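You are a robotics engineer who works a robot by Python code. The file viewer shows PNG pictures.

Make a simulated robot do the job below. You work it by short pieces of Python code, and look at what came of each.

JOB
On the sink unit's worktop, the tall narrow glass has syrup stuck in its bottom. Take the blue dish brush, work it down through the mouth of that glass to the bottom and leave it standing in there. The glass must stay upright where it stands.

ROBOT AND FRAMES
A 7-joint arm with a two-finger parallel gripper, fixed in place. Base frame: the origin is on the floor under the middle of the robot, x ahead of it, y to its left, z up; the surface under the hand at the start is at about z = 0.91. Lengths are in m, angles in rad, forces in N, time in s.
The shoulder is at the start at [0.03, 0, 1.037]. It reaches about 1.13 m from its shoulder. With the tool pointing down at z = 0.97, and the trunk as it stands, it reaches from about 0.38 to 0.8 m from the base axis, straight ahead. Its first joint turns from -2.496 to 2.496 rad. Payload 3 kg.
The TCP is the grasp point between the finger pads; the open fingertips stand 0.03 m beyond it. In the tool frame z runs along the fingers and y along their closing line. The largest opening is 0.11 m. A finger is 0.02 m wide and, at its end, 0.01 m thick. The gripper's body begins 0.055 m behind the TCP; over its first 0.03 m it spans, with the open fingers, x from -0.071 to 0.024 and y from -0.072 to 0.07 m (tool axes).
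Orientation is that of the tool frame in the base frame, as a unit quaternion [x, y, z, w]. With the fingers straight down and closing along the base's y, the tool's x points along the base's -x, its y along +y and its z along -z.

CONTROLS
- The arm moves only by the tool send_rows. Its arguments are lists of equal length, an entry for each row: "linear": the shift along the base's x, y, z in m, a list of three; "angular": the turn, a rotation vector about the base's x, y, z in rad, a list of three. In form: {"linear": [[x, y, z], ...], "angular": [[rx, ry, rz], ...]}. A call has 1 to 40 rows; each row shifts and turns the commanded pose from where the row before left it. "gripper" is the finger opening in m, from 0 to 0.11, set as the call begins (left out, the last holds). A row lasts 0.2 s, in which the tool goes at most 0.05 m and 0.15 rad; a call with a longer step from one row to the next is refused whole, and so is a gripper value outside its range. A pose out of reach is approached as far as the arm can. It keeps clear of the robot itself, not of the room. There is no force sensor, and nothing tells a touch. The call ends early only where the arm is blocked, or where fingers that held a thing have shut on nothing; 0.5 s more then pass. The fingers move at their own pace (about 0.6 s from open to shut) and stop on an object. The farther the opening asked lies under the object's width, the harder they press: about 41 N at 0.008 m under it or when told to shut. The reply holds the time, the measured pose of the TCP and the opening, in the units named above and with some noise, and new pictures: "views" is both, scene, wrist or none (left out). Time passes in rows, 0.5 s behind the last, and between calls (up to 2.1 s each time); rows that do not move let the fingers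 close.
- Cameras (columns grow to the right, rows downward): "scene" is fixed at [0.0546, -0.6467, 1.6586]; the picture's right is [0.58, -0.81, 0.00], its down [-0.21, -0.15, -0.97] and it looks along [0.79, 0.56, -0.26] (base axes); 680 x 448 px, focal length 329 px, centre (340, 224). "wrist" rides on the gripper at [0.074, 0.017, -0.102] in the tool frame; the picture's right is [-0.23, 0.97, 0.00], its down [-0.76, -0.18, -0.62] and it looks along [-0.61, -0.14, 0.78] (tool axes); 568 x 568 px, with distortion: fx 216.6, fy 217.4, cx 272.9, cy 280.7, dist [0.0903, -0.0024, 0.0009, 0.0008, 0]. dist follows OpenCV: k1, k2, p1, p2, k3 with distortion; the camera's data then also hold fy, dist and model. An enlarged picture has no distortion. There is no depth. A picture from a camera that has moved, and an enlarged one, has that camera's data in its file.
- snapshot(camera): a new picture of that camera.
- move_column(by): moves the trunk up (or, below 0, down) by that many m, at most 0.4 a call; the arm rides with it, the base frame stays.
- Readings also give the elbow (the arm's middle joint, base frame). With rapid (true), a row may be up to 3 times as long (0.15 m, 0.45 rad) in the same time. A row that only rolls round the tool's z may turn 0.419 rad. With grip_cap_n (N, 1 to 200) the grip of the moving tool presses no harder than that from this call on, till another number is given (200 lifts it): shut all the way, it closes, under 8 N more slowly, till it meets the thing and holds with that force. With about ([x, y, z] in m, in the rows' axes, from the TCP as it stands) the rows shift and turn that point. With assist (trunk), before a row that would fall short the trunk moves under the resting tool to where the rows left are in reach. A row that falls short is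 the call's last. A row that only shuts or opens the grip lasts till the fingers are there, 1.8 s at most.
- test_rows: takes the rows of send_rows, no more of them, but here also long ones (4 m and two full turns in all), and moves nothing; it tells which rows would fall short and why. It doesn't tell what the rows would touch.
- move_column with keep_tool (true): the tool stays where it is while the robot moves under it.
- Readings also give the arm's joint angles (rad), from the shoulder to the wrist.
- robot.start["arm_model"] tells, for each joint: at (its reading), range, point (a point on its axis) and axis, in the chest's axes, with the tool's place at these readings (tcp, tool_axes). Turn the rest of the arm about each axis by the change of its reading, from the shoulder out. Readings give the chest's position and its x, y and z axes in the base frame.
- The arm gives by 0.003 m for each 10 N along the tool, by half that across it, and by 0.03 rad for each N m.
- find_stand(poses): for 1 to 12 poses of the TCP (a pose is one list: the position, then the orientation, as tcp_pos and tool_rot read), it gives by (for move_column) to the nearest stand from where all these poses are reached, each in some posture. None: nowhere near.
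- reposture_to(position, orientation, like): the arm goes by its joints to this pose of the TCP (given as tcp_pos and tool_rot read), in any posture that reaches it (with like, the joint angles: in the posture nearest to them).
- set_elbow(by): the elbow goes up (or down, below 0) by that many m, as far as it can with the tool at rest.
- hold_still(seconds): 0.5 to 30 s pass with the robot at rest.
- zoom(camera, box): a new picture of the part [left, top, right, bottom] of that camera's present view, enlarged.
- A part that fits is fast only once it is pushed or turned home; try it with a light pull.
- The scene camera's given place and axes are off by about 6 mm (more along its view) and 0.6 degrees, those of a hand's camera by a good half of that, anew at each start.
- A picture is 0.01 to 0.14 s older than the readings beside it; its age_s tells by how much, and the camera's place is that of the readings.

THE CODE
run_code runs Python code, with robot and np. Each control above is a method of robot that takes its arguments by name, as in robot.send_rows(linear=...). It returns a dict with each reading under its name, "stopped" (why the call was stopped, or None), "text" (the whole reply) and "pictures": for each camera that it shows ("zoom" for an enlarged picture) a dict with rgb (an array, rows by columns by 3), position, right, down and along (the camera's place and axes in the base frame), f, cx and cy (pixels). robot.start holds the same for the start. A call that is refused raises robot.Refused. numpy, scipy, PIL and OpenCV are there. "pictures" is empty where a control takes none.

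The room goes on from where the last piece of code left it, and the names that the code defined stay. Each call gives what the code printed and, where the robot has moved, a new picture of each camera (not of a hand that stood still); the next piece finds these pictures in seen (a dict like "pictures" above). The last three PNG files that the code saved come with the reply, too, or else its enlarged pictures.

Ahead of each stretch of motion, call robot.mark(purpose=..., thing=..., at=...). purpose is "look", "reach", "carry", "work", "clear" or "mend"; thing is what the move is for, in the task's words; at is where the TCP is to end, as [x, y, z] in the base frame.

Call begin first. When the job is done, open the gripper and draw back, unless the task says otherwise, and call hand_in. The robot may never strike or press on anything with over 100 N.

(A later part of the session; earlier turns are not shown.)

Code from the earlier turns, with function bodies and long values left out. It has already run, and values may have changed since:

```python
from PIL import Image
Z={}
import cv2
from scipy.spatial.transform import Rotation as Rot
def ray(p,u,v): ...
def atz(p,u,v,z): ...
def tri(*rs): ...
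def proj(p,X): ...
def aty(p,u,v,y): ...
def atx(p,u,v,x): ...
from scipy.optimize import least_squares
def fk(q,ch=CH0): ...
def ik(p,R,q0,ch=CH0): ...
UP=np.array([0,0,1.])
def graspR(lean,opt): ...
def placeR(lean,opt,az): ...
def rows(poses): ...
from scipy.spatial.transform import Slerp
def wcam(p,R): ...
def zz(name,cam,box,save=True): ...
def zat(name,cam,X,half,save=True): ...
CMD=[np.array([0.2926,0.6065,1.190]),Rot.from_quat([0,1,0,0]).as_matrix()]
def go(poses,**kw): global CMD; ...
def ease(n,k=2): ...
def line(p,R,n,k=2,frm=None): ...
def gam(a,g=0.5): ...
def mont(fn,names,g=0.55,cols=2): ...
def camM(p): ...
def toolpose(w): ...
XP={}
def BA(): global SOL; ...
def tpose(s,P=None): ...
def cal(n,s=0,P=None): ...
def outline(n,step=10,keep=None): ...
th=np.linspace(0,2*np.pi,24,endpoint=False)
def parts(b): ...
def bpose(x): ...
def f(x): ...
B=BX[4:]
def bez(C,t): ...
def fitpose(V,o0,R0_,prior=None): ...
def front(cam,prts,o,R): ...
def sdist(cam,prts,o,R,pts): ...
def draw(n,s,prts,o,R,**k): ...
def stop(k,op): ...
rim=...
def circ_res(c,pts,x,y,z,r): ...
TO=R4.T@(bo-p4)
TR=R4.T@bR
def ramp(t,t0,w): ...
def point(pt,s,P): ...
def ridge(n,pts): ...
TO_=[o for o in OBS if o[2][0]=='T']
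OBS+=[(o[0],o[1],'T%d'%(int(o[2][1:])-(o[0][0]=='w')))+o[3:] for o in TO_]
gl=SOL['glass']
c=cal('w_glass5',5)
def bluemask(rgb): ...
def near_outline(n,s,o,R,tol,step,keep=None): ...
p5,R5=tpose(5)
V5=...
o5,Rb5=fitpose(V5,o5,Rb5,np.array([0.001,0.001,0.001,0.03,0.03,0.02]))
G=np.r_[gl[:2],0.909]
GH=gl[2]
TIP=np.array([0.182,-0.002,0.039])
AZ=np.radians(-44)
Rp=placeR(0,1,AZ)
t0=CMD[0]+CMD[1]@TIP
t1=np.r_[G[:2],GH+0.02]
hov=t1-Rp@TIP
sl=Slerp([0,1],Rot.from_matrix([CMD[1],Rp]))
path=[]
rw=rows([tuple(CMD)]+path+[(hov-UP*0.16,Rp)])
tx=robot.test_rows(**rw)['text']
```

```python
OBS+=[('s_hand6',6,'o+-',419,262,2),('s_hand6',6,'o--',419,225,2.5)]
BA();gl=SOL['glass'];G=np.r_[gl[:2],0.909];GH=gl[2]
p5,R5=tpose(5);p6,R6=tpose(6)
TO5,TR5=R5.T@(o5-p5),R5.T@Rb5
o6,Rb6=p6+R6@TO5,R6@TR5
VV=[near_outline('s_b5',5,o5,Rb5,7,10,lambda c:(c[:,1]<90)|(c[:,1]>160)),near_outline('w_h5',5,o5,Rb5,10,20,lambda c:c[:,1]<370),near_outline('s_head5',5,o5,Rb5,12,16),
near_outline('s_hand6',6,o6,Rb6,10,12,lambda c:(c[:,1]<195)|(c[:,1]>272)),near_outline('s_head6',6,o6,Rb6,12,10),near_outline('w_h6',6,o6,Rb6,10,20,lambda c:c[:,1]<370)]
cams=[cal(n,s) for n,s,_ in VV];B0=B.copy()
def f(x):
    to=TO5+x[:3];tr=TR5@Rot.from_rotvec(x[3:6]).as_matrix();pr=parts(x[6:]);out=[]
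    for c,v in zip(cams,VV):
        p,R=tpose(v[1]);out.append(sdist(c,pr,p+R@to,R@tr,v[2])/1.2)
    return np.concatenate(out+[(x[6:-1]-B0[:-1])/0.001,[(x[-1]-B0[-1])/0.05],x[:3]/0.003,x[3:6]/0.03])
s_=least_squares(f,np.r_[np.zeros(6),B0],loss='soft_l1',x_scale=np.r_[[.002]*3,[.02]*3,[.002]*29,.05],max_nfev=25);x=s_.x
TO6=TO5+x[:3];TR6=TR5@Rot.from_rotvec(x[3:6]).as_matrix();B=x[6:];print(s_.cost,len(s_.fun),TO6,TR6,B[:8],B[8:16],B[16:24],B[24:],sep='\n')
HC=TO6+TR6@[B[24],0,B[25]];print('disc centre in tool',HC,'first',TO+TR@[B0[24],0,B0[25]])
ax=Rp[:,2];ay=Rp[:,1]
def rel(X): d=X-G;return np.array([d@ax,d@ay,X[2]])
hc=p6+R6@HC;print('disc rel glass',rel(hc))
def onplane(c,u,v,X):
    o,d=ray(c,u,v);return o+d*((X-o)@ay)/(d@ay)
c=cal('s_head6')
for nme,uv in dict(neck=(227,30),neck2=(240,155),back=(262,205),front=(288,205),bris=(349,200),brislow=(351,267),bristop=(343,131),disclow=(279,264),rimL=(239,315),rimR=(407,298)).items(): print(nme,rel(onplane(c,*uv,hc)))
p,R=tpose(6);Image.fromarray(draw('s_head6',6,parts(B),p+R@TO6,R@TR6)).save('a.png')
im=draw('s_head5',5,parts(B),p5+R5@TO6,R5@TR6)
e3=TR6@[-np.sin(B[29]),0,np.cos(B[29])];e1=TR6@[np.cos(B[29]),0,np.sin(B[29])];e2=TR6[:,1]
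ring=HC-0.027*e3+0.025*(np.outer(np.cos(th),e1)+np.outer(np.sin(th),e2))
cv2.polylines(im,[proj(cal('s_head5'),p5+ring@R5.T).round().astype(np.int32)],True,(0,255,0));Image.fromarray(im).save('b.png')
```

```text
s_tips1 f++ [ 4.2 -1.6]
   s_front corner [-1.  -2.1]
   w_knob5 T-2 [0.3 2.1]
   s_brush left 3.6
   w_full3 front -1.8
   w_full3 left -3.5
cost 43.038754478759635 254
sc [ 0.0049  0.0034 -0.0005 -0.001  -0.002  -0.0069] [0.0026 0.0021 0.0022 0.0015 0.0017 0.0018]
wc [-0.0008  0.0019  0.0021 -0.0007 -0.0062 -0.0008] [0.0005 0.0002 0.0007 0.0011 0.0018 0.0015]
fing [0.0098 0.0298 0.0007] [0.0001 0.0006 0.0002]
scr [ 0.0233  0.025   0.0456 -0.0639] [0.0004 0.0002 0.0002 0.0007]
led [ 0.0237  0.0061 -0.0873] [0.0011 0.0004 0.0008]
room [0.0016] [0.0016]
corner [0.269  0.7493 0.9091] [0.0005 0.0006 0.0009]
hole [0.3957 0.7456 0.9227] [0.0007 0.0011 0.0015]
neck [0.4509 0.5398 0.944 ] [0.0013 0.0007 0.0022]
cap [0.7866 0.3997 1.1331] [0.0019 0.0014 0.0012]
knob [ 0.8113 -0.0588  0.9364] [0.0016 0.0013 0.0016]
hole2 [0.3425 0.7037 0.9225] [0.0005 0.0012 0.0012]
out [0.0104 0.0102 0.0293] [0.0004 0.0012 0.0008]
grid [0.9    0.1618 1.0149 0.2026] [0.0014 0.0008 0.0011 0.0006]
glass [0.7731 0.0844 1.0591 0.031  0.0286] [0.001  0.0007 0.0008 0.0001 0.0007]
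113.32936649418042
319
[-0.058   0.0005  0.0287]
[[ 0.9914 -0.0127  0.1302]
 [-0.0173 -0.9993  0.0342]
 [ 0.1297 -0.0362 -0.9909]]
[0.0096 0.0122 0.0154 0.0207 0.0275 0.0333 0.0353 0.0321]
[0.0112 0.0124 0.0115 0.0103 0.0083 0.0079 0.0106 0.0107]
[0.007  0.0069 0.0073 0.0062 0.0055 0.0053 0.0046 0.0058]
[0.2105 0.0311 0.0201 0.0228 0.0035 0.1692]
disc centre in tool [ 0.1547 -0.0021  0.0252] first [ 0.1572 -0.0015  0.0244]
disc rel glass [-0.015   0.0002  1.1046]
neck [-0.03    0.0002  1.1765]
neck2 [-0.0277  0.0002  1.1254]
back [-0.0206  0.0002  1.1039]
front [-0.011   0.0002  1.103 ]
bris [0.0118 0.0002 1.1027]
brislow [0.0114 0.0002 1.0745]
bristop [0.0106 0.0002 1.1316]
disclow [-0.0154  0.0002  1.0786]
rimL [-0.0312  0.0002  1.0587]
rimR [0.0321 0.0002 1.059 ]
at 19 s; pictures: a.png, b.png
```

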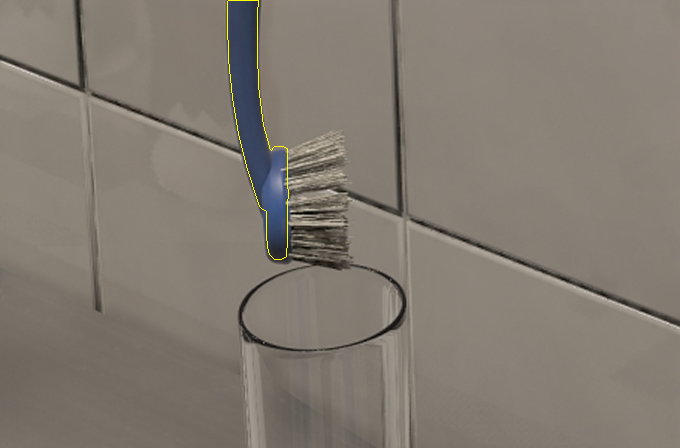

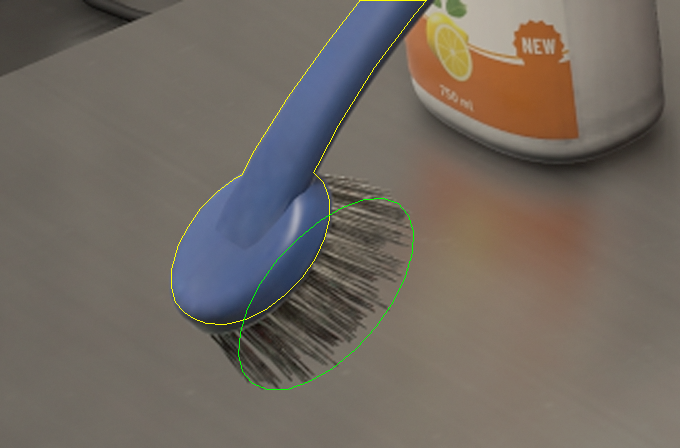

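```python
Ri=placeR(np.radians(-1),1,AZ);sl=Slerp([0,1],Rot.from_matrix([CMD[1],Ri]))
h0=CMD[0]+CMD[1]@HC
dz=np.cumsum([0.002,0.004,0.005,0.006,0.006,0.006,0.006,0.006,0.006,0.005,0.003]);u=np.r_[0.3,0.75,np.ones(9)]
path=[(h0+ax*0.0038*k-UP*d-sl(k).as_matrix()@HC,sl(k).as_matrix()) for d,k in zip(dz,u)]
end=path[-1][0]-UP*0.097
robot.mark(purpose='work',thing='blue dish brush into the tall narrow glass',at=[float(v) for v in end])
r=go(path);stop(7,r['opening'])
p,R=tpose(7);print(rel(p+R@HC))
zz('w_h7','wrist',[120,30,380,320],False)
zz('s_glass7','scene',[258,305,316,365],False);mont('a.png',['s_glass2','s_glass7'],0.8)
zat('s_head7','scene',G+UP*0.18,25);
```

```text
clock: 21.5
tcp_pos: [0.7512, 0.1096, 1.205]
tool_rot: [0.267, 0.663, -0.26, 0.649]
opening: 0.0241
joint angles: [0.075, 0.29, -0.529, 0.276, -1.045, 0.41, 2.173]
elbow: [0.3784, 0.2292, 1.332]
joints allow a turn about the tool's z of: [0.873, -5.236]
trunk travel left (down, up): [-0.416, 0.074]
chest position: [0.0006, 0.0001, 1.12]
chest axes: [[1.0, 0.0, -0.0006], [0.0, 1.0, -0.0001], [0.0006, 0.0001, 1.0]]
err [ 0.0001  0.0013 -0.0013] [0.0045 0.0021 0.004 ]
true-cmd [ 0.0003  0.0006 -0.0004] [0.0063 0.0001 0.004 ]
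[-0.0107  0.0013  1.0506]
at 22 s; pictures: scene, wrist, a.png, s_head7.png
```

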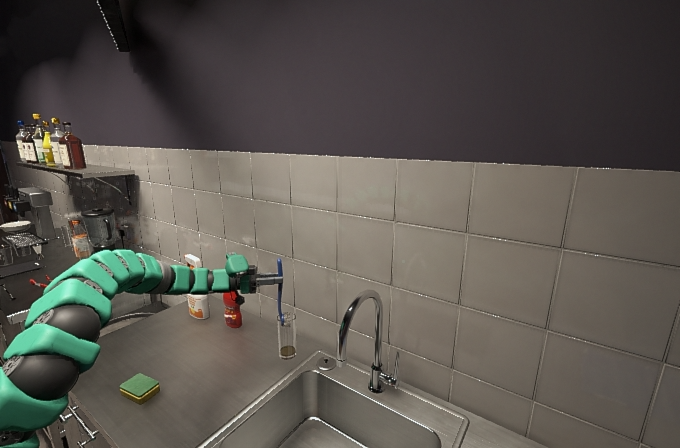

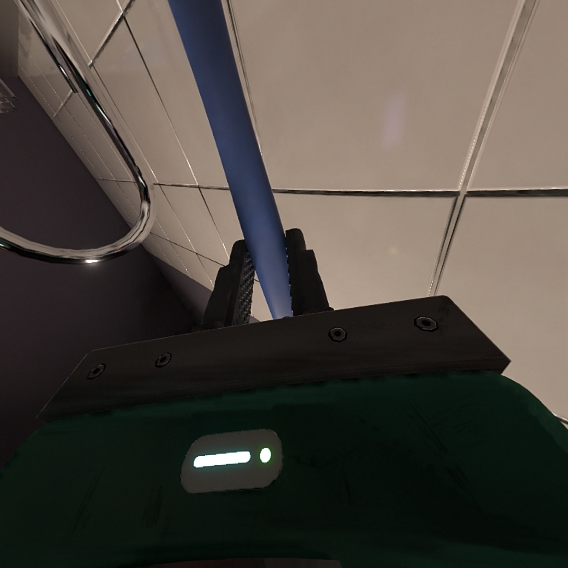

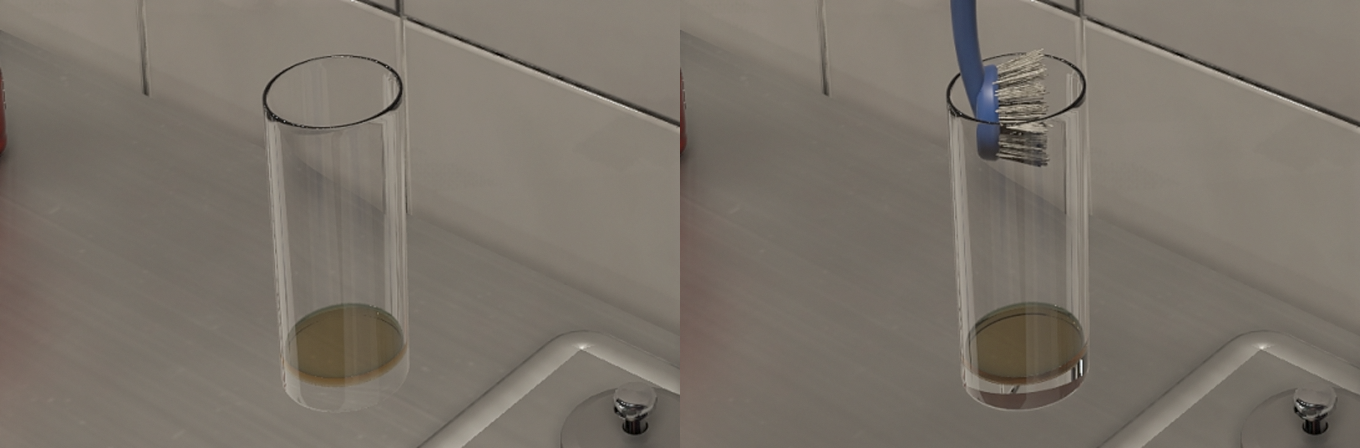

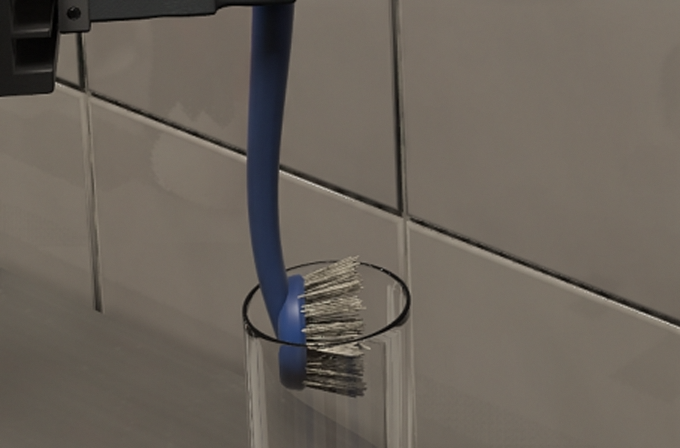

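```python
def glassnow(n,sh=(0,0)):
    c=cal(n);rs=ridge(n,rim+sh)
    s=least_squares(lambda x:circ_res(c,rs,x[0],x[1],GH,gl[3])*2000,G[:2],loss='cauchy',x_scale=0.001)
    print(n,'rim rel',rel(np.r_[s.x,GH]),round(s.cost,1))
glassnow('s_glass2');glassnow('s_glass7',(3,-3))
def crop(n,b,k=4,g=0.7): return cv2.resize(gam(Z[n]['rgb'],g)[b[1]:b[3],b[0]:b[2]],None,fx=k,fy=k,interpolation=cv2.INTER_CUBIC)
def cmp(ns,fn='a.png'):
    rowsI=[]
    for b in ((255,40,420,140),(260,290,425,425)):
        ims=[crop(n,b).copy() for n in ns]
        for im in ims:
            for z,rr in ((GH,gl[3]),(0.9091,gl[4])):
                uv=(proj(cal('s_glass2'),np.stack([G[0]+rr*np.cos(th),G[1]+rr*np.sin(th),z+0*th],1))-b[:2]+0.5)*4
                for q in uv: cv2.circle(im,tuple(int(v) for v in q),2,(0,255,0),-1)
        rowsI.append(np.hstack(ims))
    Image.fromarray(np.vstack(rowsI)).save(fn)
cmp(['s_glass2','s_glass7'])
def edges(n): 
    m=bluemask(Z[n]['rgb']);return [(np.nonzero(m[y])[0].min(),np.nonzero(m[y])[0].max()) for y in (5,100,250)]
for n in ('w_h5','w_h6','w_h7'): print(n,np.array(edges(n)).tolist())
c=cal('s_head7');p,R=tpose(7);hc=p+R@HC
for nme,uv in dict(neck=(246,170),back=(278,333),bris=(365,330),brislow=(367,397),disclow=(294,390)).items(): print(nme,rel(onplane(c,*uv,hc)))
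```

```text
s_glass2 rim rel [-0.0001  0.0001  1.0591] 5.3
s_glass7 rim rel [0.0015 0.0018 1.0591] 16.4
w_h5 [[146, 239], [179, 264], [230, 308]]
w_h6 [[147, 238], [179, 262], [226, 307]]
w_h7 [[147, 238], [179, 263], [226, 307]]
neck [-0.0258  0.0013  1.1184]
back [-0.017   0.0013  1.0488]
bris [0.0157 0.0013 1.0465]
brislow [0.0154 0.0013 1.0174]
disclow [-0.0121  0.0013  1.0237]
at 22 s; pictures: a.png
```

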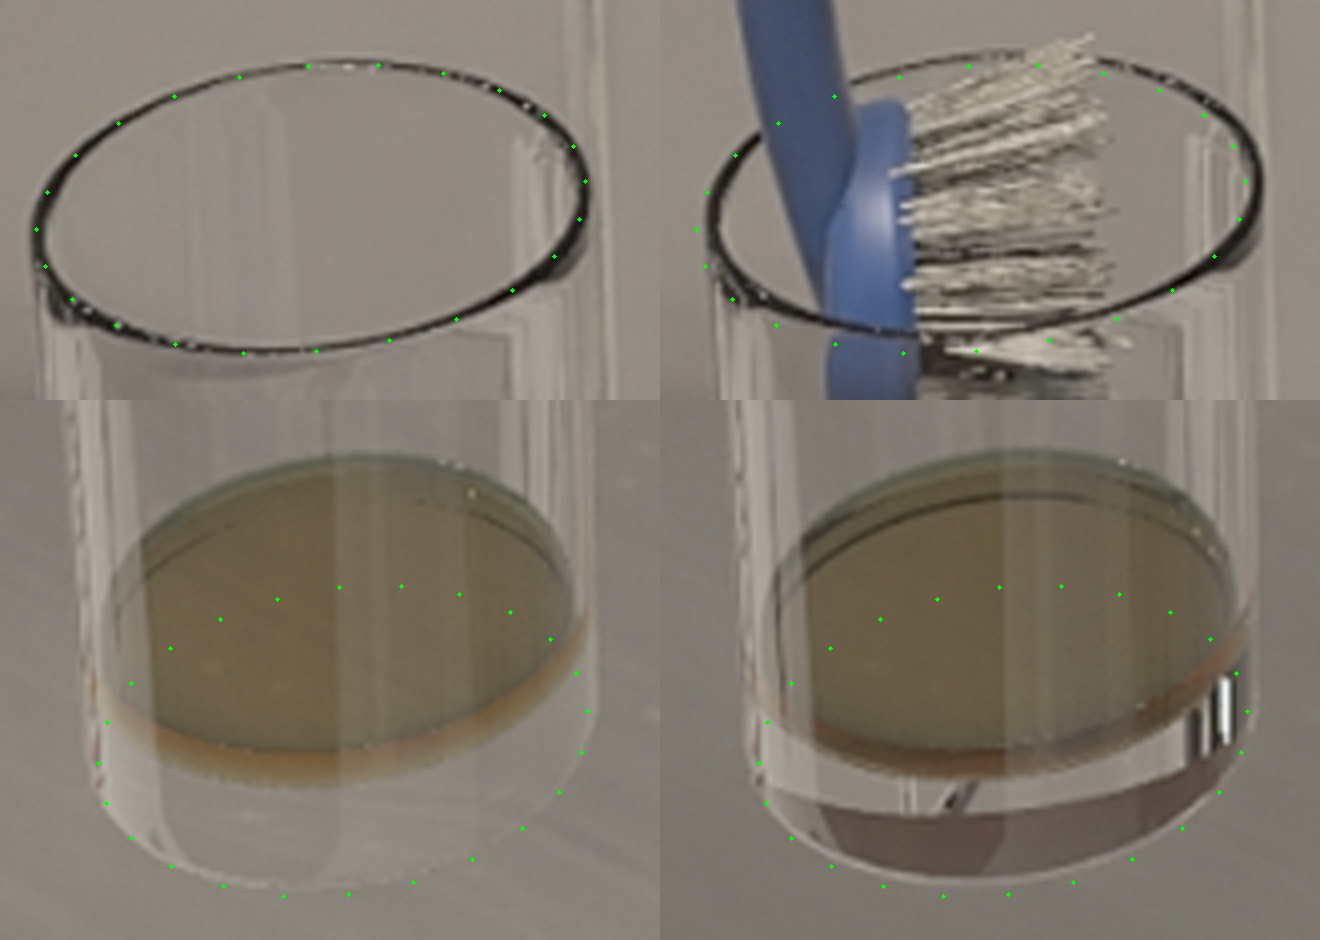

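```python
def descend(steps,dax,day,pitch):
    Ri=placeR(np.radians(pitch),1,AZ);sl=Slerp([0,1],Rot.from_matrix([CMD[1],Ri]));h0=CMD[0]+CMD[1]@HC
    u=np.r_[0.35,0.75,np.ones(len(steps)-2)]
    return [(h0+(ax*dax+ay*day)*k-UP*d-sl(k).as_matrix()@HC,sl(k).as_matrix()) for d,k in zip(np.cumsum(steps),u)]
robot.mark(purpose='work',thing='blue dish brush into the tall narrow glass',at=[float(v) for v in end])
r=go(descend([0.002,0.004,0.006,0.007,0.007,0.007,0.007,0.007,0.007,0.007,0.006,0.003],-0.002,-0.0018,-2.5));stop(8,r['opening'])
p,R=tpose(8);print(rel(p+R@HC))
zz('w_h8','wrist',[120,30,380,320],False);print(np.array(edges('w_h8')).tolist())
zz('s_glass8','scene',[258,305,316,365],False);mont('b.png',['s_glass2','s_glass8'],0.8);glassnow('s_glass8');cmp(['s_glass2','s_glass8'])
```

```text
clock: 24.4
tcp_pos: [0.7505, 0.105, 1.1357]
tool_rot: [0.271, 0.668, -0.257, 0.643]
opening: 0.0241
joint angles: [0.063, 0.333, -0.52, 0.283, -1.126, 0.422, 2.304]
elbow: [0.3928, 0.2299, 1.2934]
joints allow a turn about the tool's z of: [0.698, -5.411]
trunk travel left (down, up): [-0.416, 0.074]
chest position: [0.0007, 0.0001, 1.1204]
chest axes: [[1.0, 0.0, -0.0007], [0.0, 1.0, -0.0001], [0.0007, 0.0001, 1.0]]
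err [-0.0009 -0.0006 -0.0011] [ 0.0013 -0.006   0.0021]
true-cmd [ 0.0006  0.0015 -0.0008] [ 0.0028 -0.0074  0.0029]
[-0.0119  0.0007  0.9804]
[[145, 193], [178, 258], [226, 308]]
s_glass8 rim rel [ 0.0012 -0.0001  1.0591] 12.4
at 24 s; pictures: scene, wrist, b.png, a.png
```

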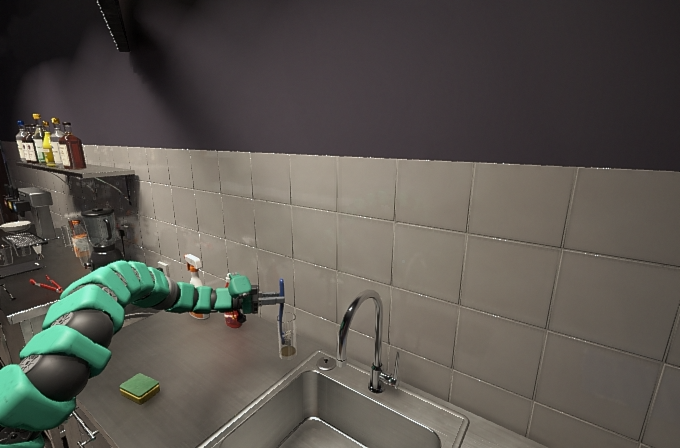

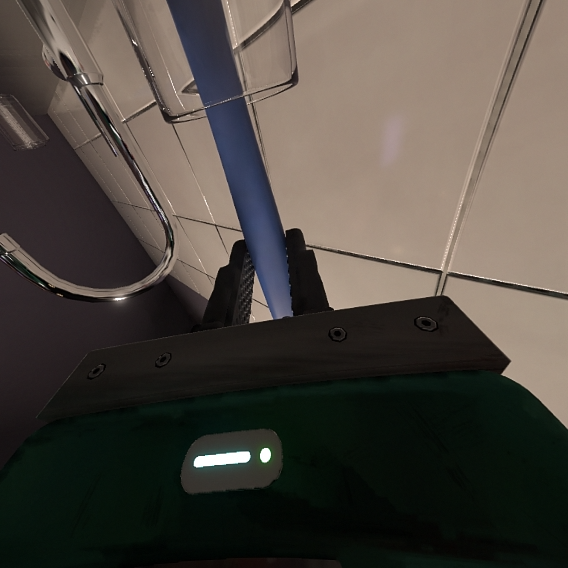

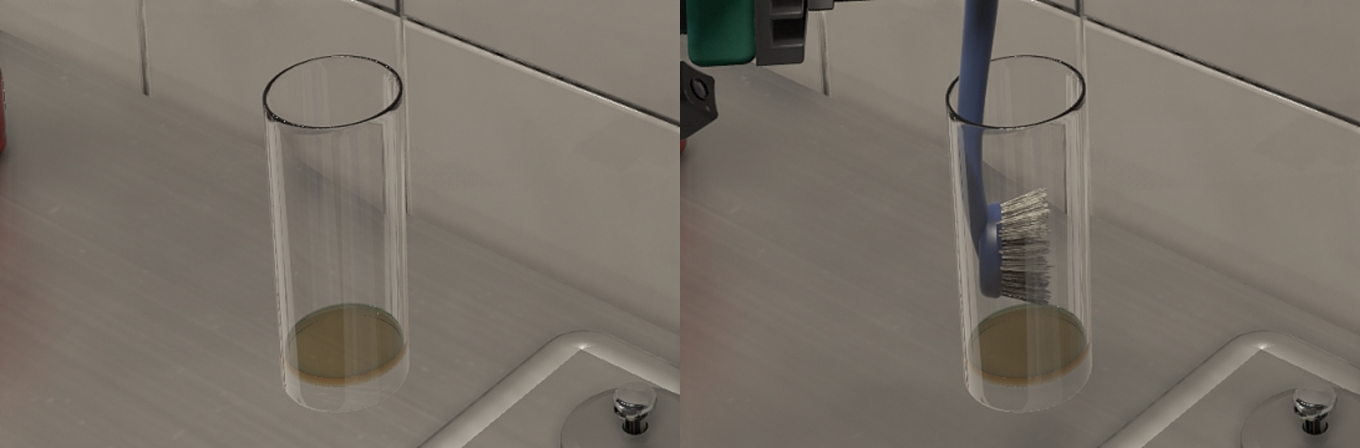

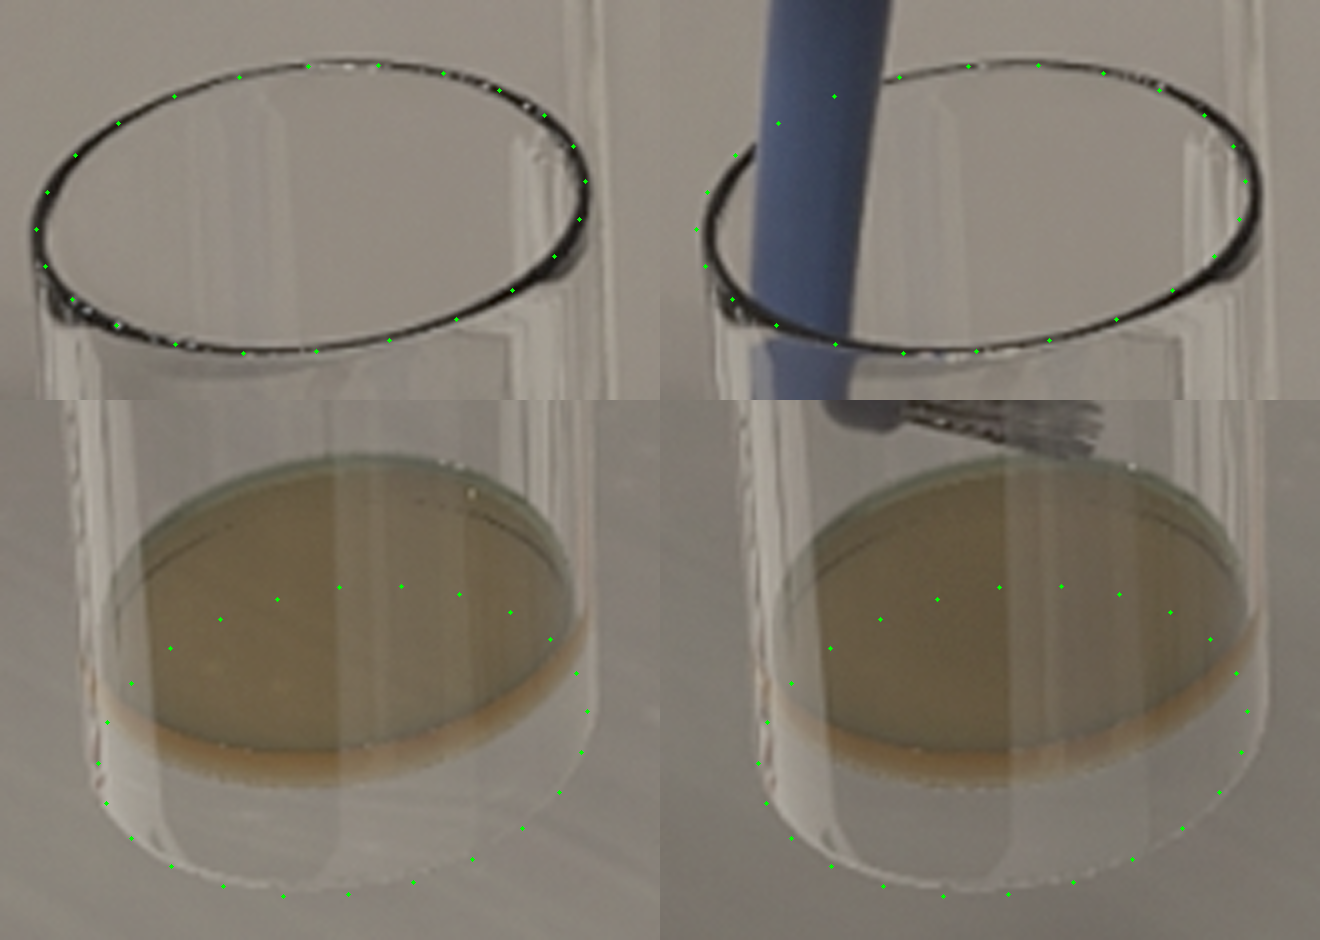

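```python
path=descend([0.003,0.005,0.006,0.006,0.005,0.003,0.002,0.001],-0.001,-0.0005,-2.5)
robot.mark(purpose='work',thing='blue dish brush into the tall narrow glass',at=[float(v) for v in path[-1][0]])
r=go(path);stop(9,r['opening'])
p,R=tpose(9);print(rel(p+R@HC))
zz('w_h9','wrist',[120,30,380,320],False);print(np.array(edges('w_h9')).tolist())
zz('s_glass9','scene',[258,305,316,365],False);mont('b.png',['s_glass8','s_glass9'],0.8);glassnow('s_glass9',(2,0));cmp(['s_glass8','s_glass9']);mont('c.png',['w_h8','w_h9'],0.8)
```

```text
clock: 26.2
tcp_pos: [0.7502, 0.1043, 1.1072]
tool_rot: [0.27, 0.669, -0.258, 0.642]
opening: 0.0241
joint angles: [0.093, 0.356, -0.538, 0.274, -1.148, 0.435, 2.33]
elbow: [0.3987, 0.2247, 1.2727]
joints allow a turn about the tool's z of: [0.698, -5.411]
trunk travel left (down, up): [-0.416, 0.074]
chest position: [0.0003, -0.0001, 1.1205]
chest axes: [[1.0, 0.0, -0.0003], [0.0, 1.0, 0.0001], [0.0003, -0.0001, 1.0]]
err [-0.0001 -0.0016  0.0014] [-0.0002 -0.0024  0.0022]
true-cmd [ 0.0006 -0.0001  0.0014] [-0.0003 -0.0055  0.0021]
[-0.0117 -0.0015  0.9515]
[[159, 165], [179, 231], [225, 304]]
s_glass9 rim rel [-0.0004 -0.0011  1.0591] 12.8
at 27 s; pictures: scene, wrist, b.png, a.png, c.png
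```

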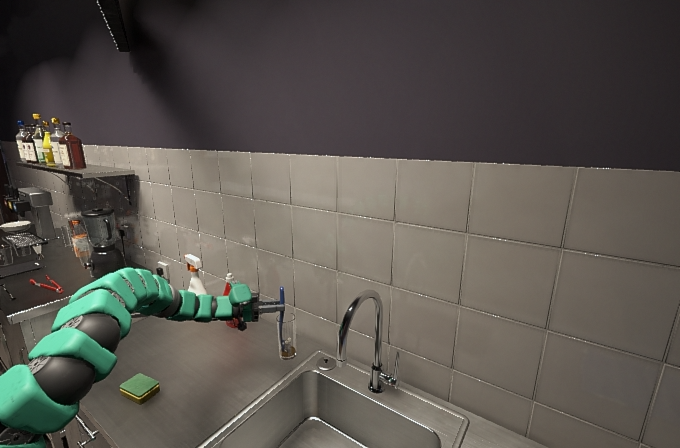

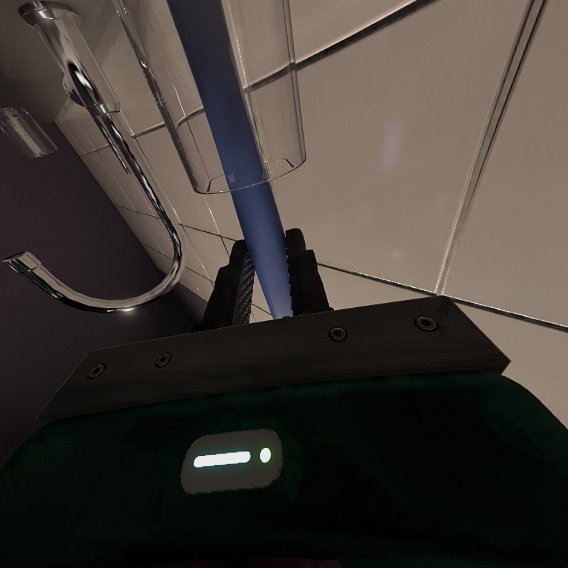

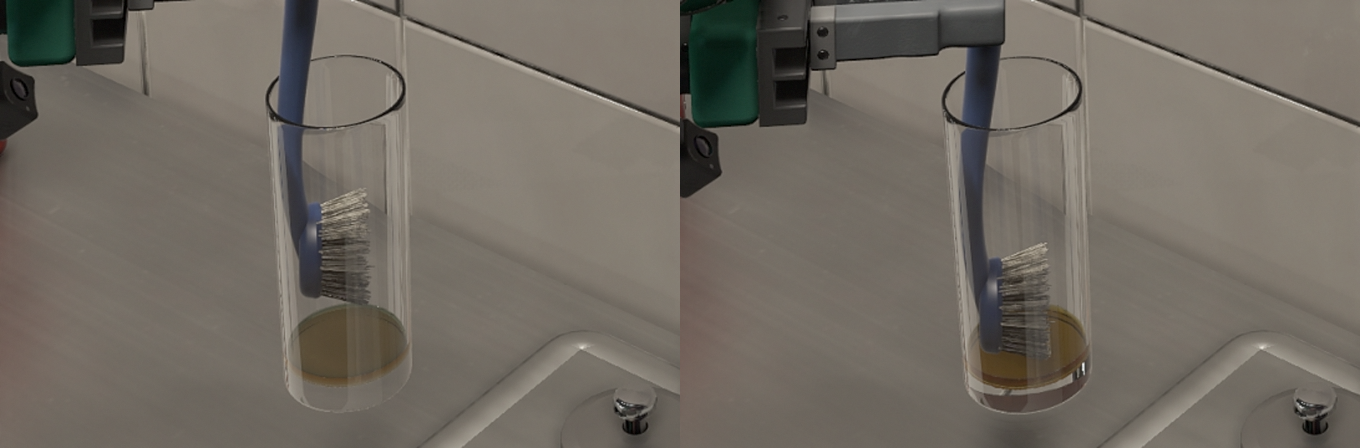

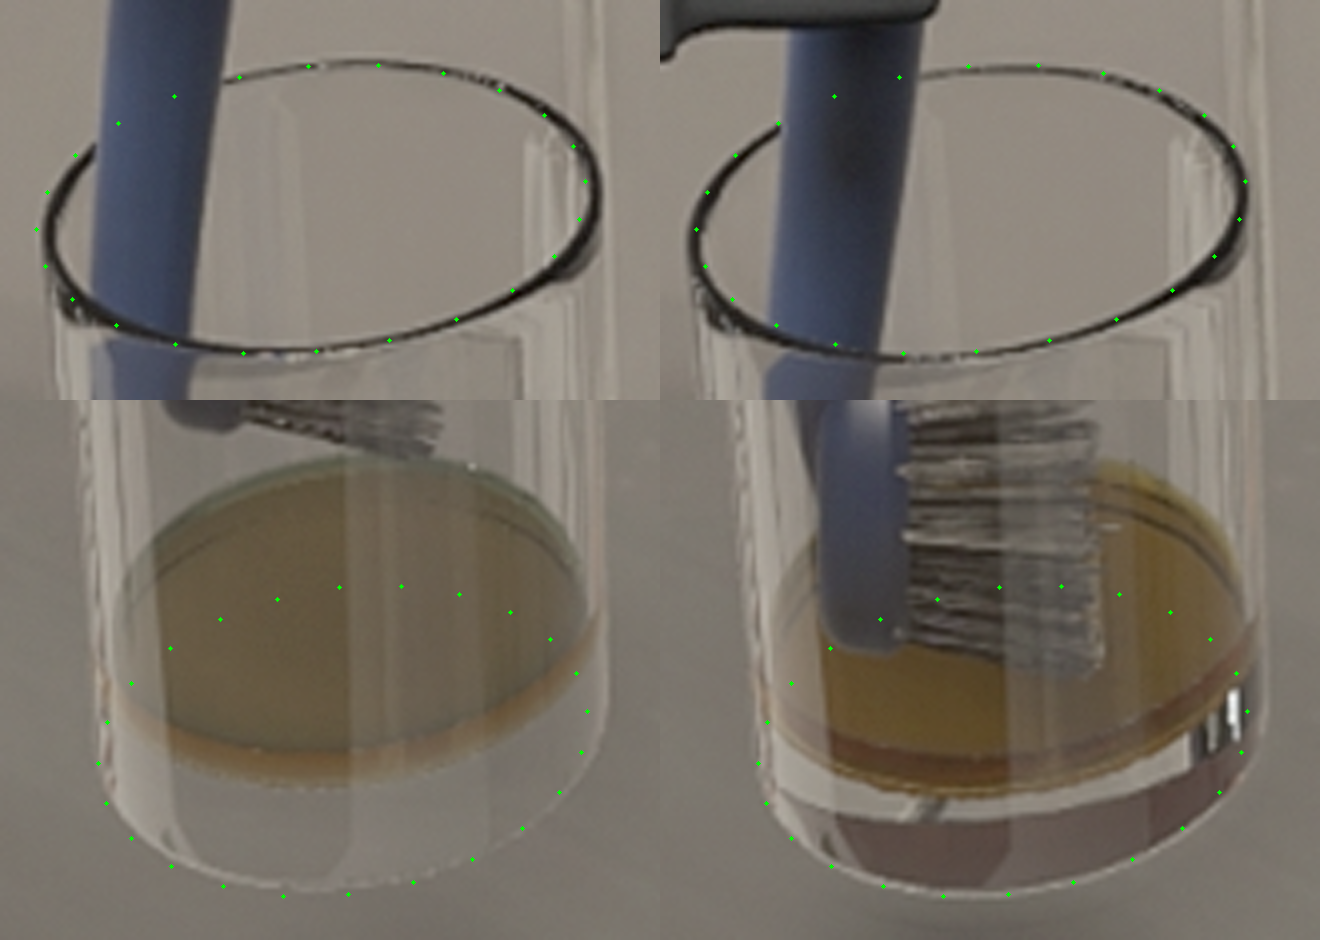

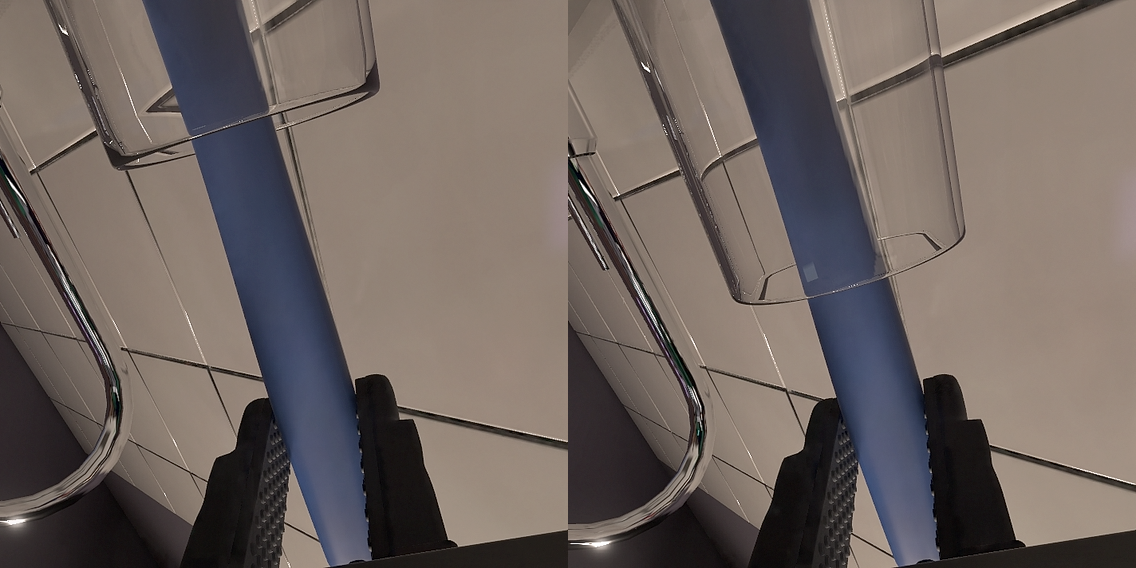

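```python
away=CMD[0]-ax*0.10+UP*0.05
robot.mark(purpose='clear',thing='blue dish brush',at=[float(v) for v in away])
r=go([tuple(CMD)],gripper=0.09);stop(10,r['opening'])
zz('s_glass10','scene',[258,305,316,365],False);mont('b.png',['s_glass9','s_glass10'],0.8);glassnow('s_glass10',(1,0));cmp(['s_glass9','s_glass10'])
pathA=[(bez([CMD[0],CMD[0]-ax*0.055,away],t),CMD[1]) for t in ease(7,2)]
print(robot.test_rows(**rows([tuple(CMD)]+pathA))['text'])
q=np.array(r['joint angles'])
for p,R in [tuple(CMD)]+pathA:
    q,e=ik(p,R,q);print(q.round(2),round(e,3),fk(q)[2][[3,4,5]].round(3).tolist())
```

```text
clock: 27.6
tcp_pos: [0.7495, 0.1058, 1.1044]
tool_rot: [0.27, 0.67, -0.261, 0.64]
opening: 0.0899
joint angles: [0.093, 0.356, -0.538, 0.274, -1.148, 0.436, 2.328]
elbow: [0.3975, 0.2272, 1.2706]
joints allow a turn about the tool's z of: [0.698, -5.411]
trunk travel left (down, up): [-0.416, 0.074]
chest position: [0.0006, -0.0, 1.1204]
chest axes: [[1.0, 0.0, -0.0007], [0.0, 1.0, 0.0], [0.0007, 0.0, 1.0]]
err [-0.0008 -0.0001 -0.0014] [-0.0026  0.0032 -0.0022]
true-cmd [-0.0003  0.0001 -0.0024] [0.0014 0.0002 0.0016]
s_glass10 rim rel [ 0.0011 -0.0015  1.0591] 12.5
every row is in reach
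[ 0.03  0.44 -0.46  0.23 -1.34  0.49  2.31] 0.0 [[0.413, 0.208, 1.266], [0.454, 0.242, 1.217], [0.61, 0.241, 1.114]]
[ 0.02  0.44 -0.47  0.23 -1.32  0.49  2.31] 0.0 [[0.409, 0.212, 1.267], [0.45, 0.246, 1.218], [0.605, 0.246, 1.114]]
[ 0.01  0.43 -0.48  0.24 -1.28  0.49  2.32] 0.0 [[0.4, 0.222, 1.272], [0.439, 0.257, 1.223], [0.594, 0.257, 1.116]]
[-0.02  0.42 -0.5   0.24 -1.22  0.5   2.33] 0.0 [[0.387, 0.235, 1.28], [0.426, 0.27, 1.23], [0.579, 0.271, 1.122]]
[-0.04  0.41 -0.51  0.25 -1.17  0.5   2.34] 0.0 [[0.374, 0.248, 1.29], [0.412, 0.283, 1.24], [0.566, 0.284, 1.132]]
[-0.08  0.39 -0.52  0.26 -1.11  0.5   2.33] 0.0 [[0.36, 0.261, 1.302], [0.398, 0.296, 1.253], [0.552, 0.297, 1.145]]
[-0.1   0.38 -0.52  0.26 -1.06  0.49  2.32] 0.0 [[0.348, 0.27, 1.313], [0.388, 0.305, 1.264], [0.542, 0.307, 1.158]]
[-0.11  0.37 -0.53  0.27 -1.04  0.49  2.31] 0.0 [[0.343, 0.274, 1.318], [0.383, 0.309, 1.269], [0.538, 0.311, 1.164]]
at 28 s; pictures: scene, wrist, b.png, a.png
```

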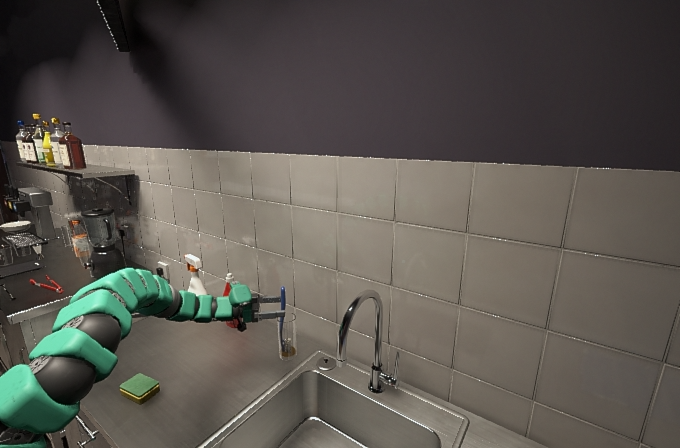

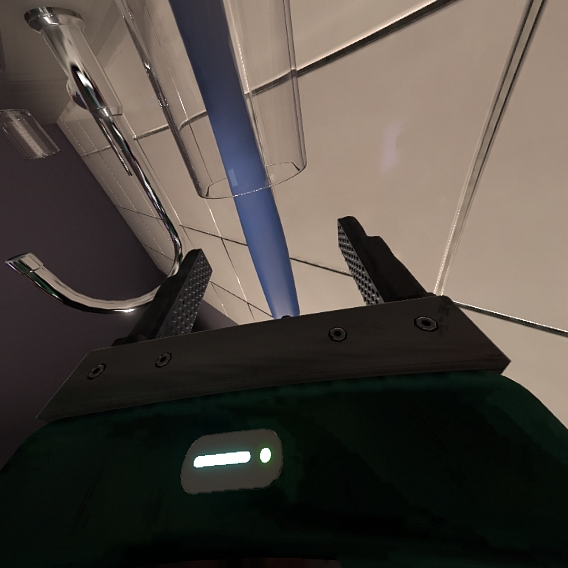

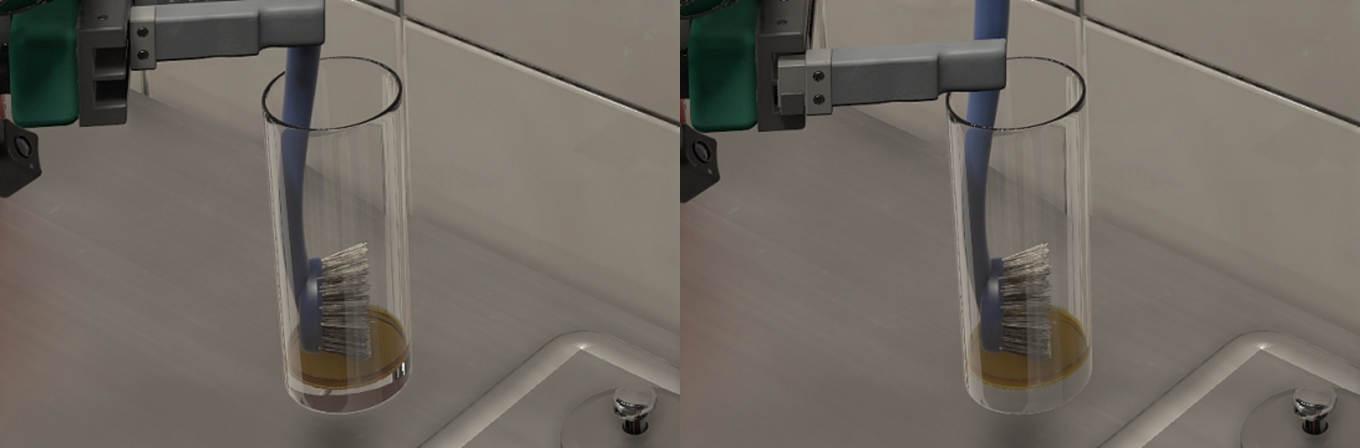

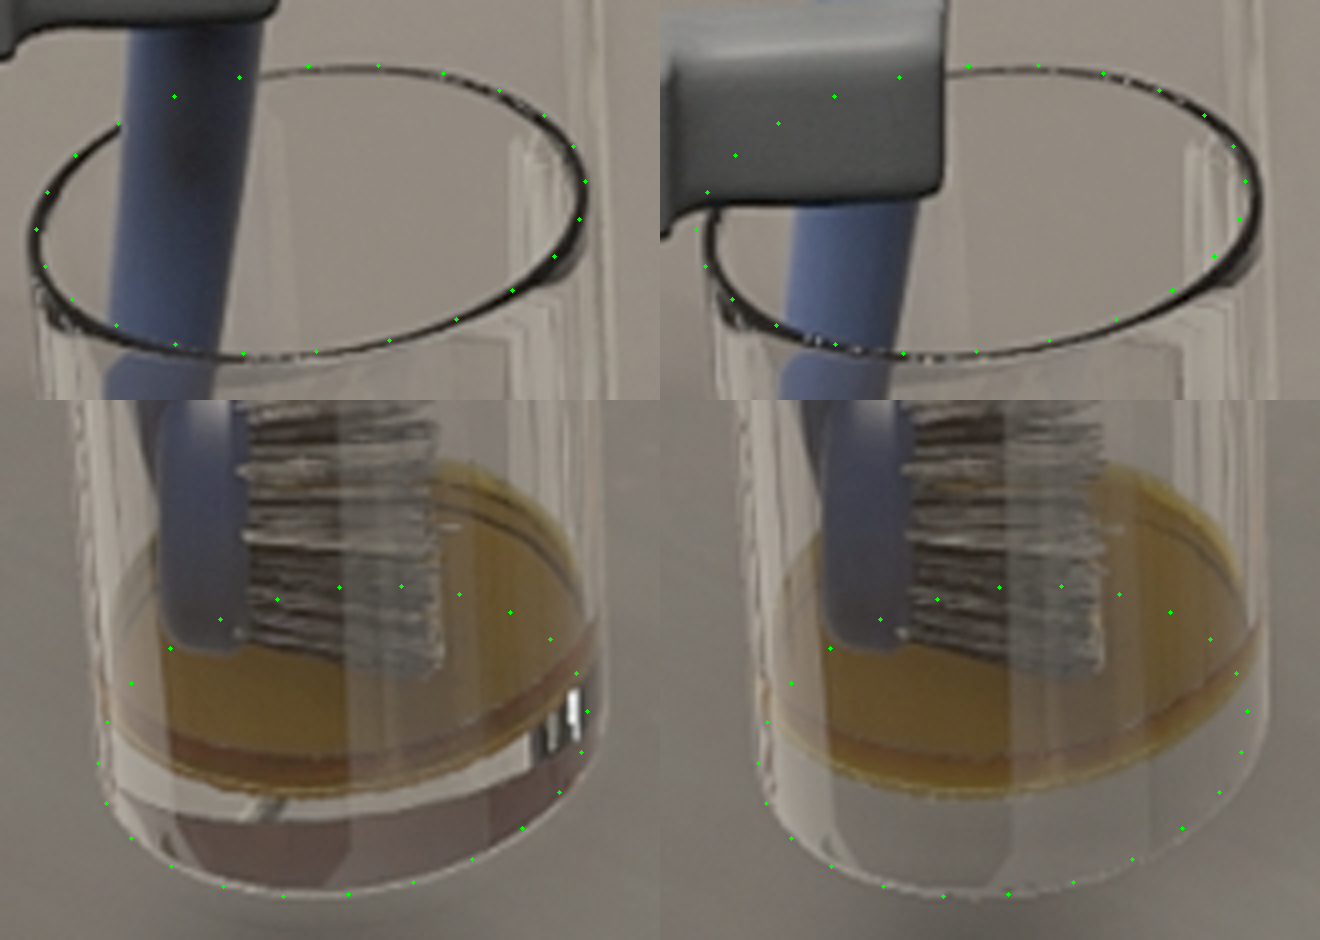

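```python
Gn=G+ax*0.0011-ay*0.0015
c=cal('s_glass10');top=onplane(c,367,242,Gn);low=onplane(c,369,360,Gn);el=np.arcsin(-ray(c,369,301)[1][2])
rr=(top[2]-low[2])/2*np.cos(el);print('centre',(top[2]+low[2])/2,'r',rr,'lowest',(top[2]+low[2])/2-rr)
for nme,uv in dict(syrup_top=(340,379),floor=(340,389),base=(340,414)).items(): print(nme,onplane(c,*uv,Gn-ay*(0.028 if nme!='base' else 0.029))[2])
p=zat('s_bot','scene',Gn+UP*0.035,14,False);Image.fromarray(gam(p['rgb'],0.7)).save('a.png')
```

```text
centre 0.9479880666877061 r 0.026026250772716877 lowest 0.9219618159149892
syrup_top 0.9284027578861771
floor 0.9230944915769773
base 0.9105246636407968
at 28 s; pictures: a.png
```

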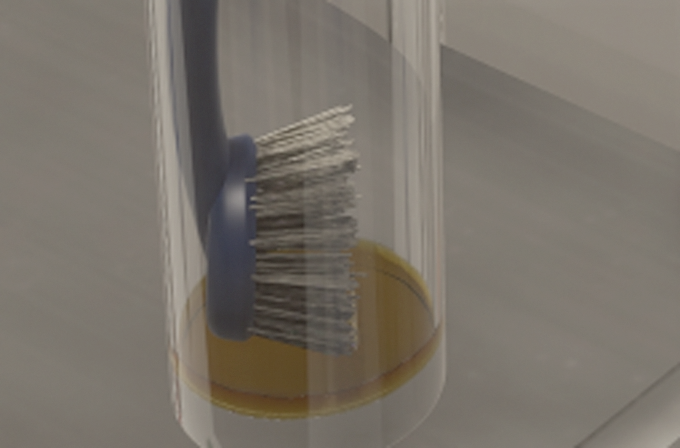

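```python
robot.mark(purpose='clear',thing='blue dish brush',at=[float(v) for v in away])
r=go(pathA)
zz('s_glass11','scene',[258,305,316,365],False);glassnow('s_glass11',(2,1));mont('b.png',['s_glass2','s_glass11'],0.8)
zz('s_end','scene',[0,180,400,448]);
```

```text
clock: 29.4
tcp_pos: [0.6772, 0.1774, 1.1526]
tool_rot: [0.268, 0.671, -0.259, 0.641]
opening: 0.0899
joint angles: [-0.197, 0.298, -0.496, 0.33, -0.976, 0.435, 2.32]
elbow: [0.3253, 0.2972, 1.3185]
joints allow a turn about the tool's z of: [0.698, -5.411]
trunk travel left (down, up): [-0.416, 0.074]
chest position: [0.0005, -0.0, 1.1204]
chest axes: [[1.0, 0.0, -0.0005], [0.0, 1.0, 0.0], [0.0005, 0.0, 1.0]]
err [-0.0012  0.002  -0.0032] [-0.0025  0.0031  0.0041]
s_glass11 rim rel [ 0.0013 -0.0017  1.0591] 12.1
at 29 s; pictures: scene, wrist, b.png, s_end.png
```

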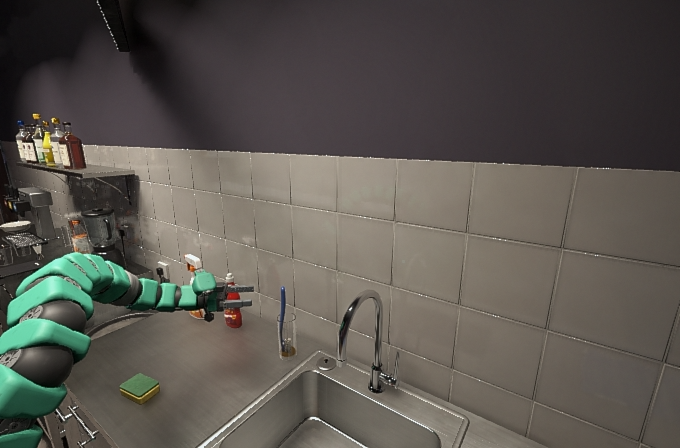

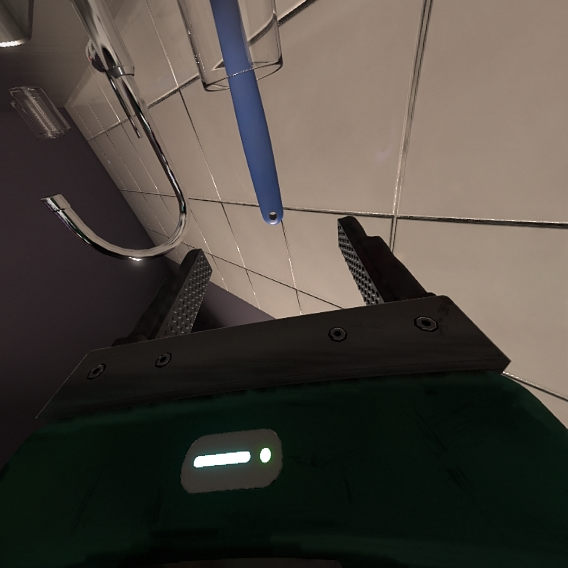

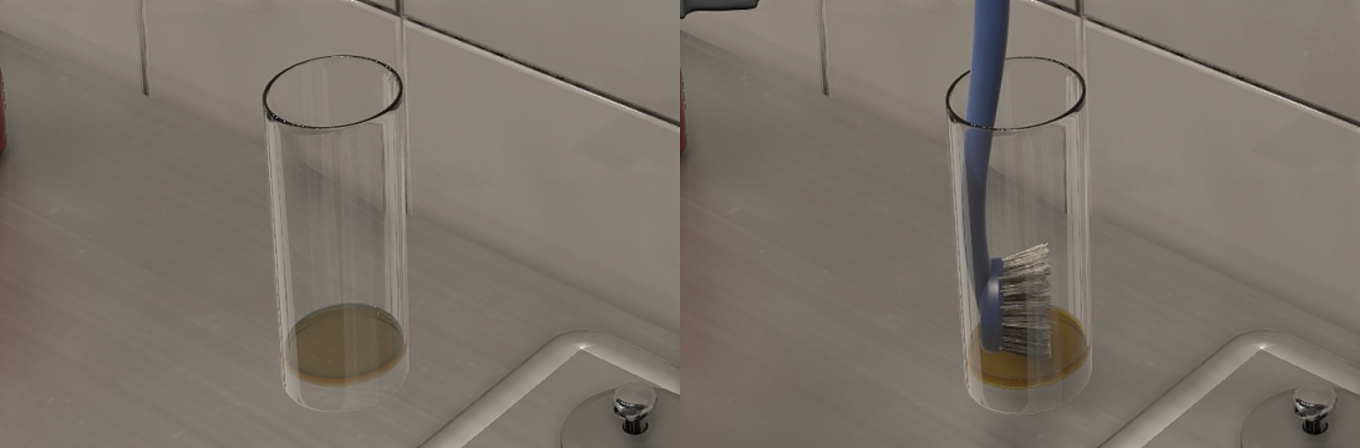

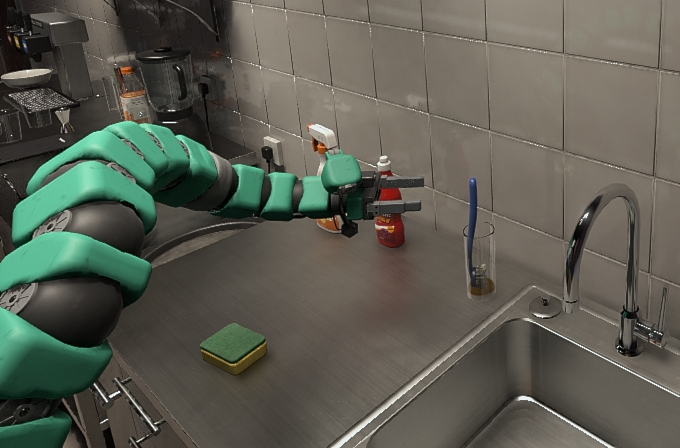

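Request:
hand_in()

```text
Handed in.
```

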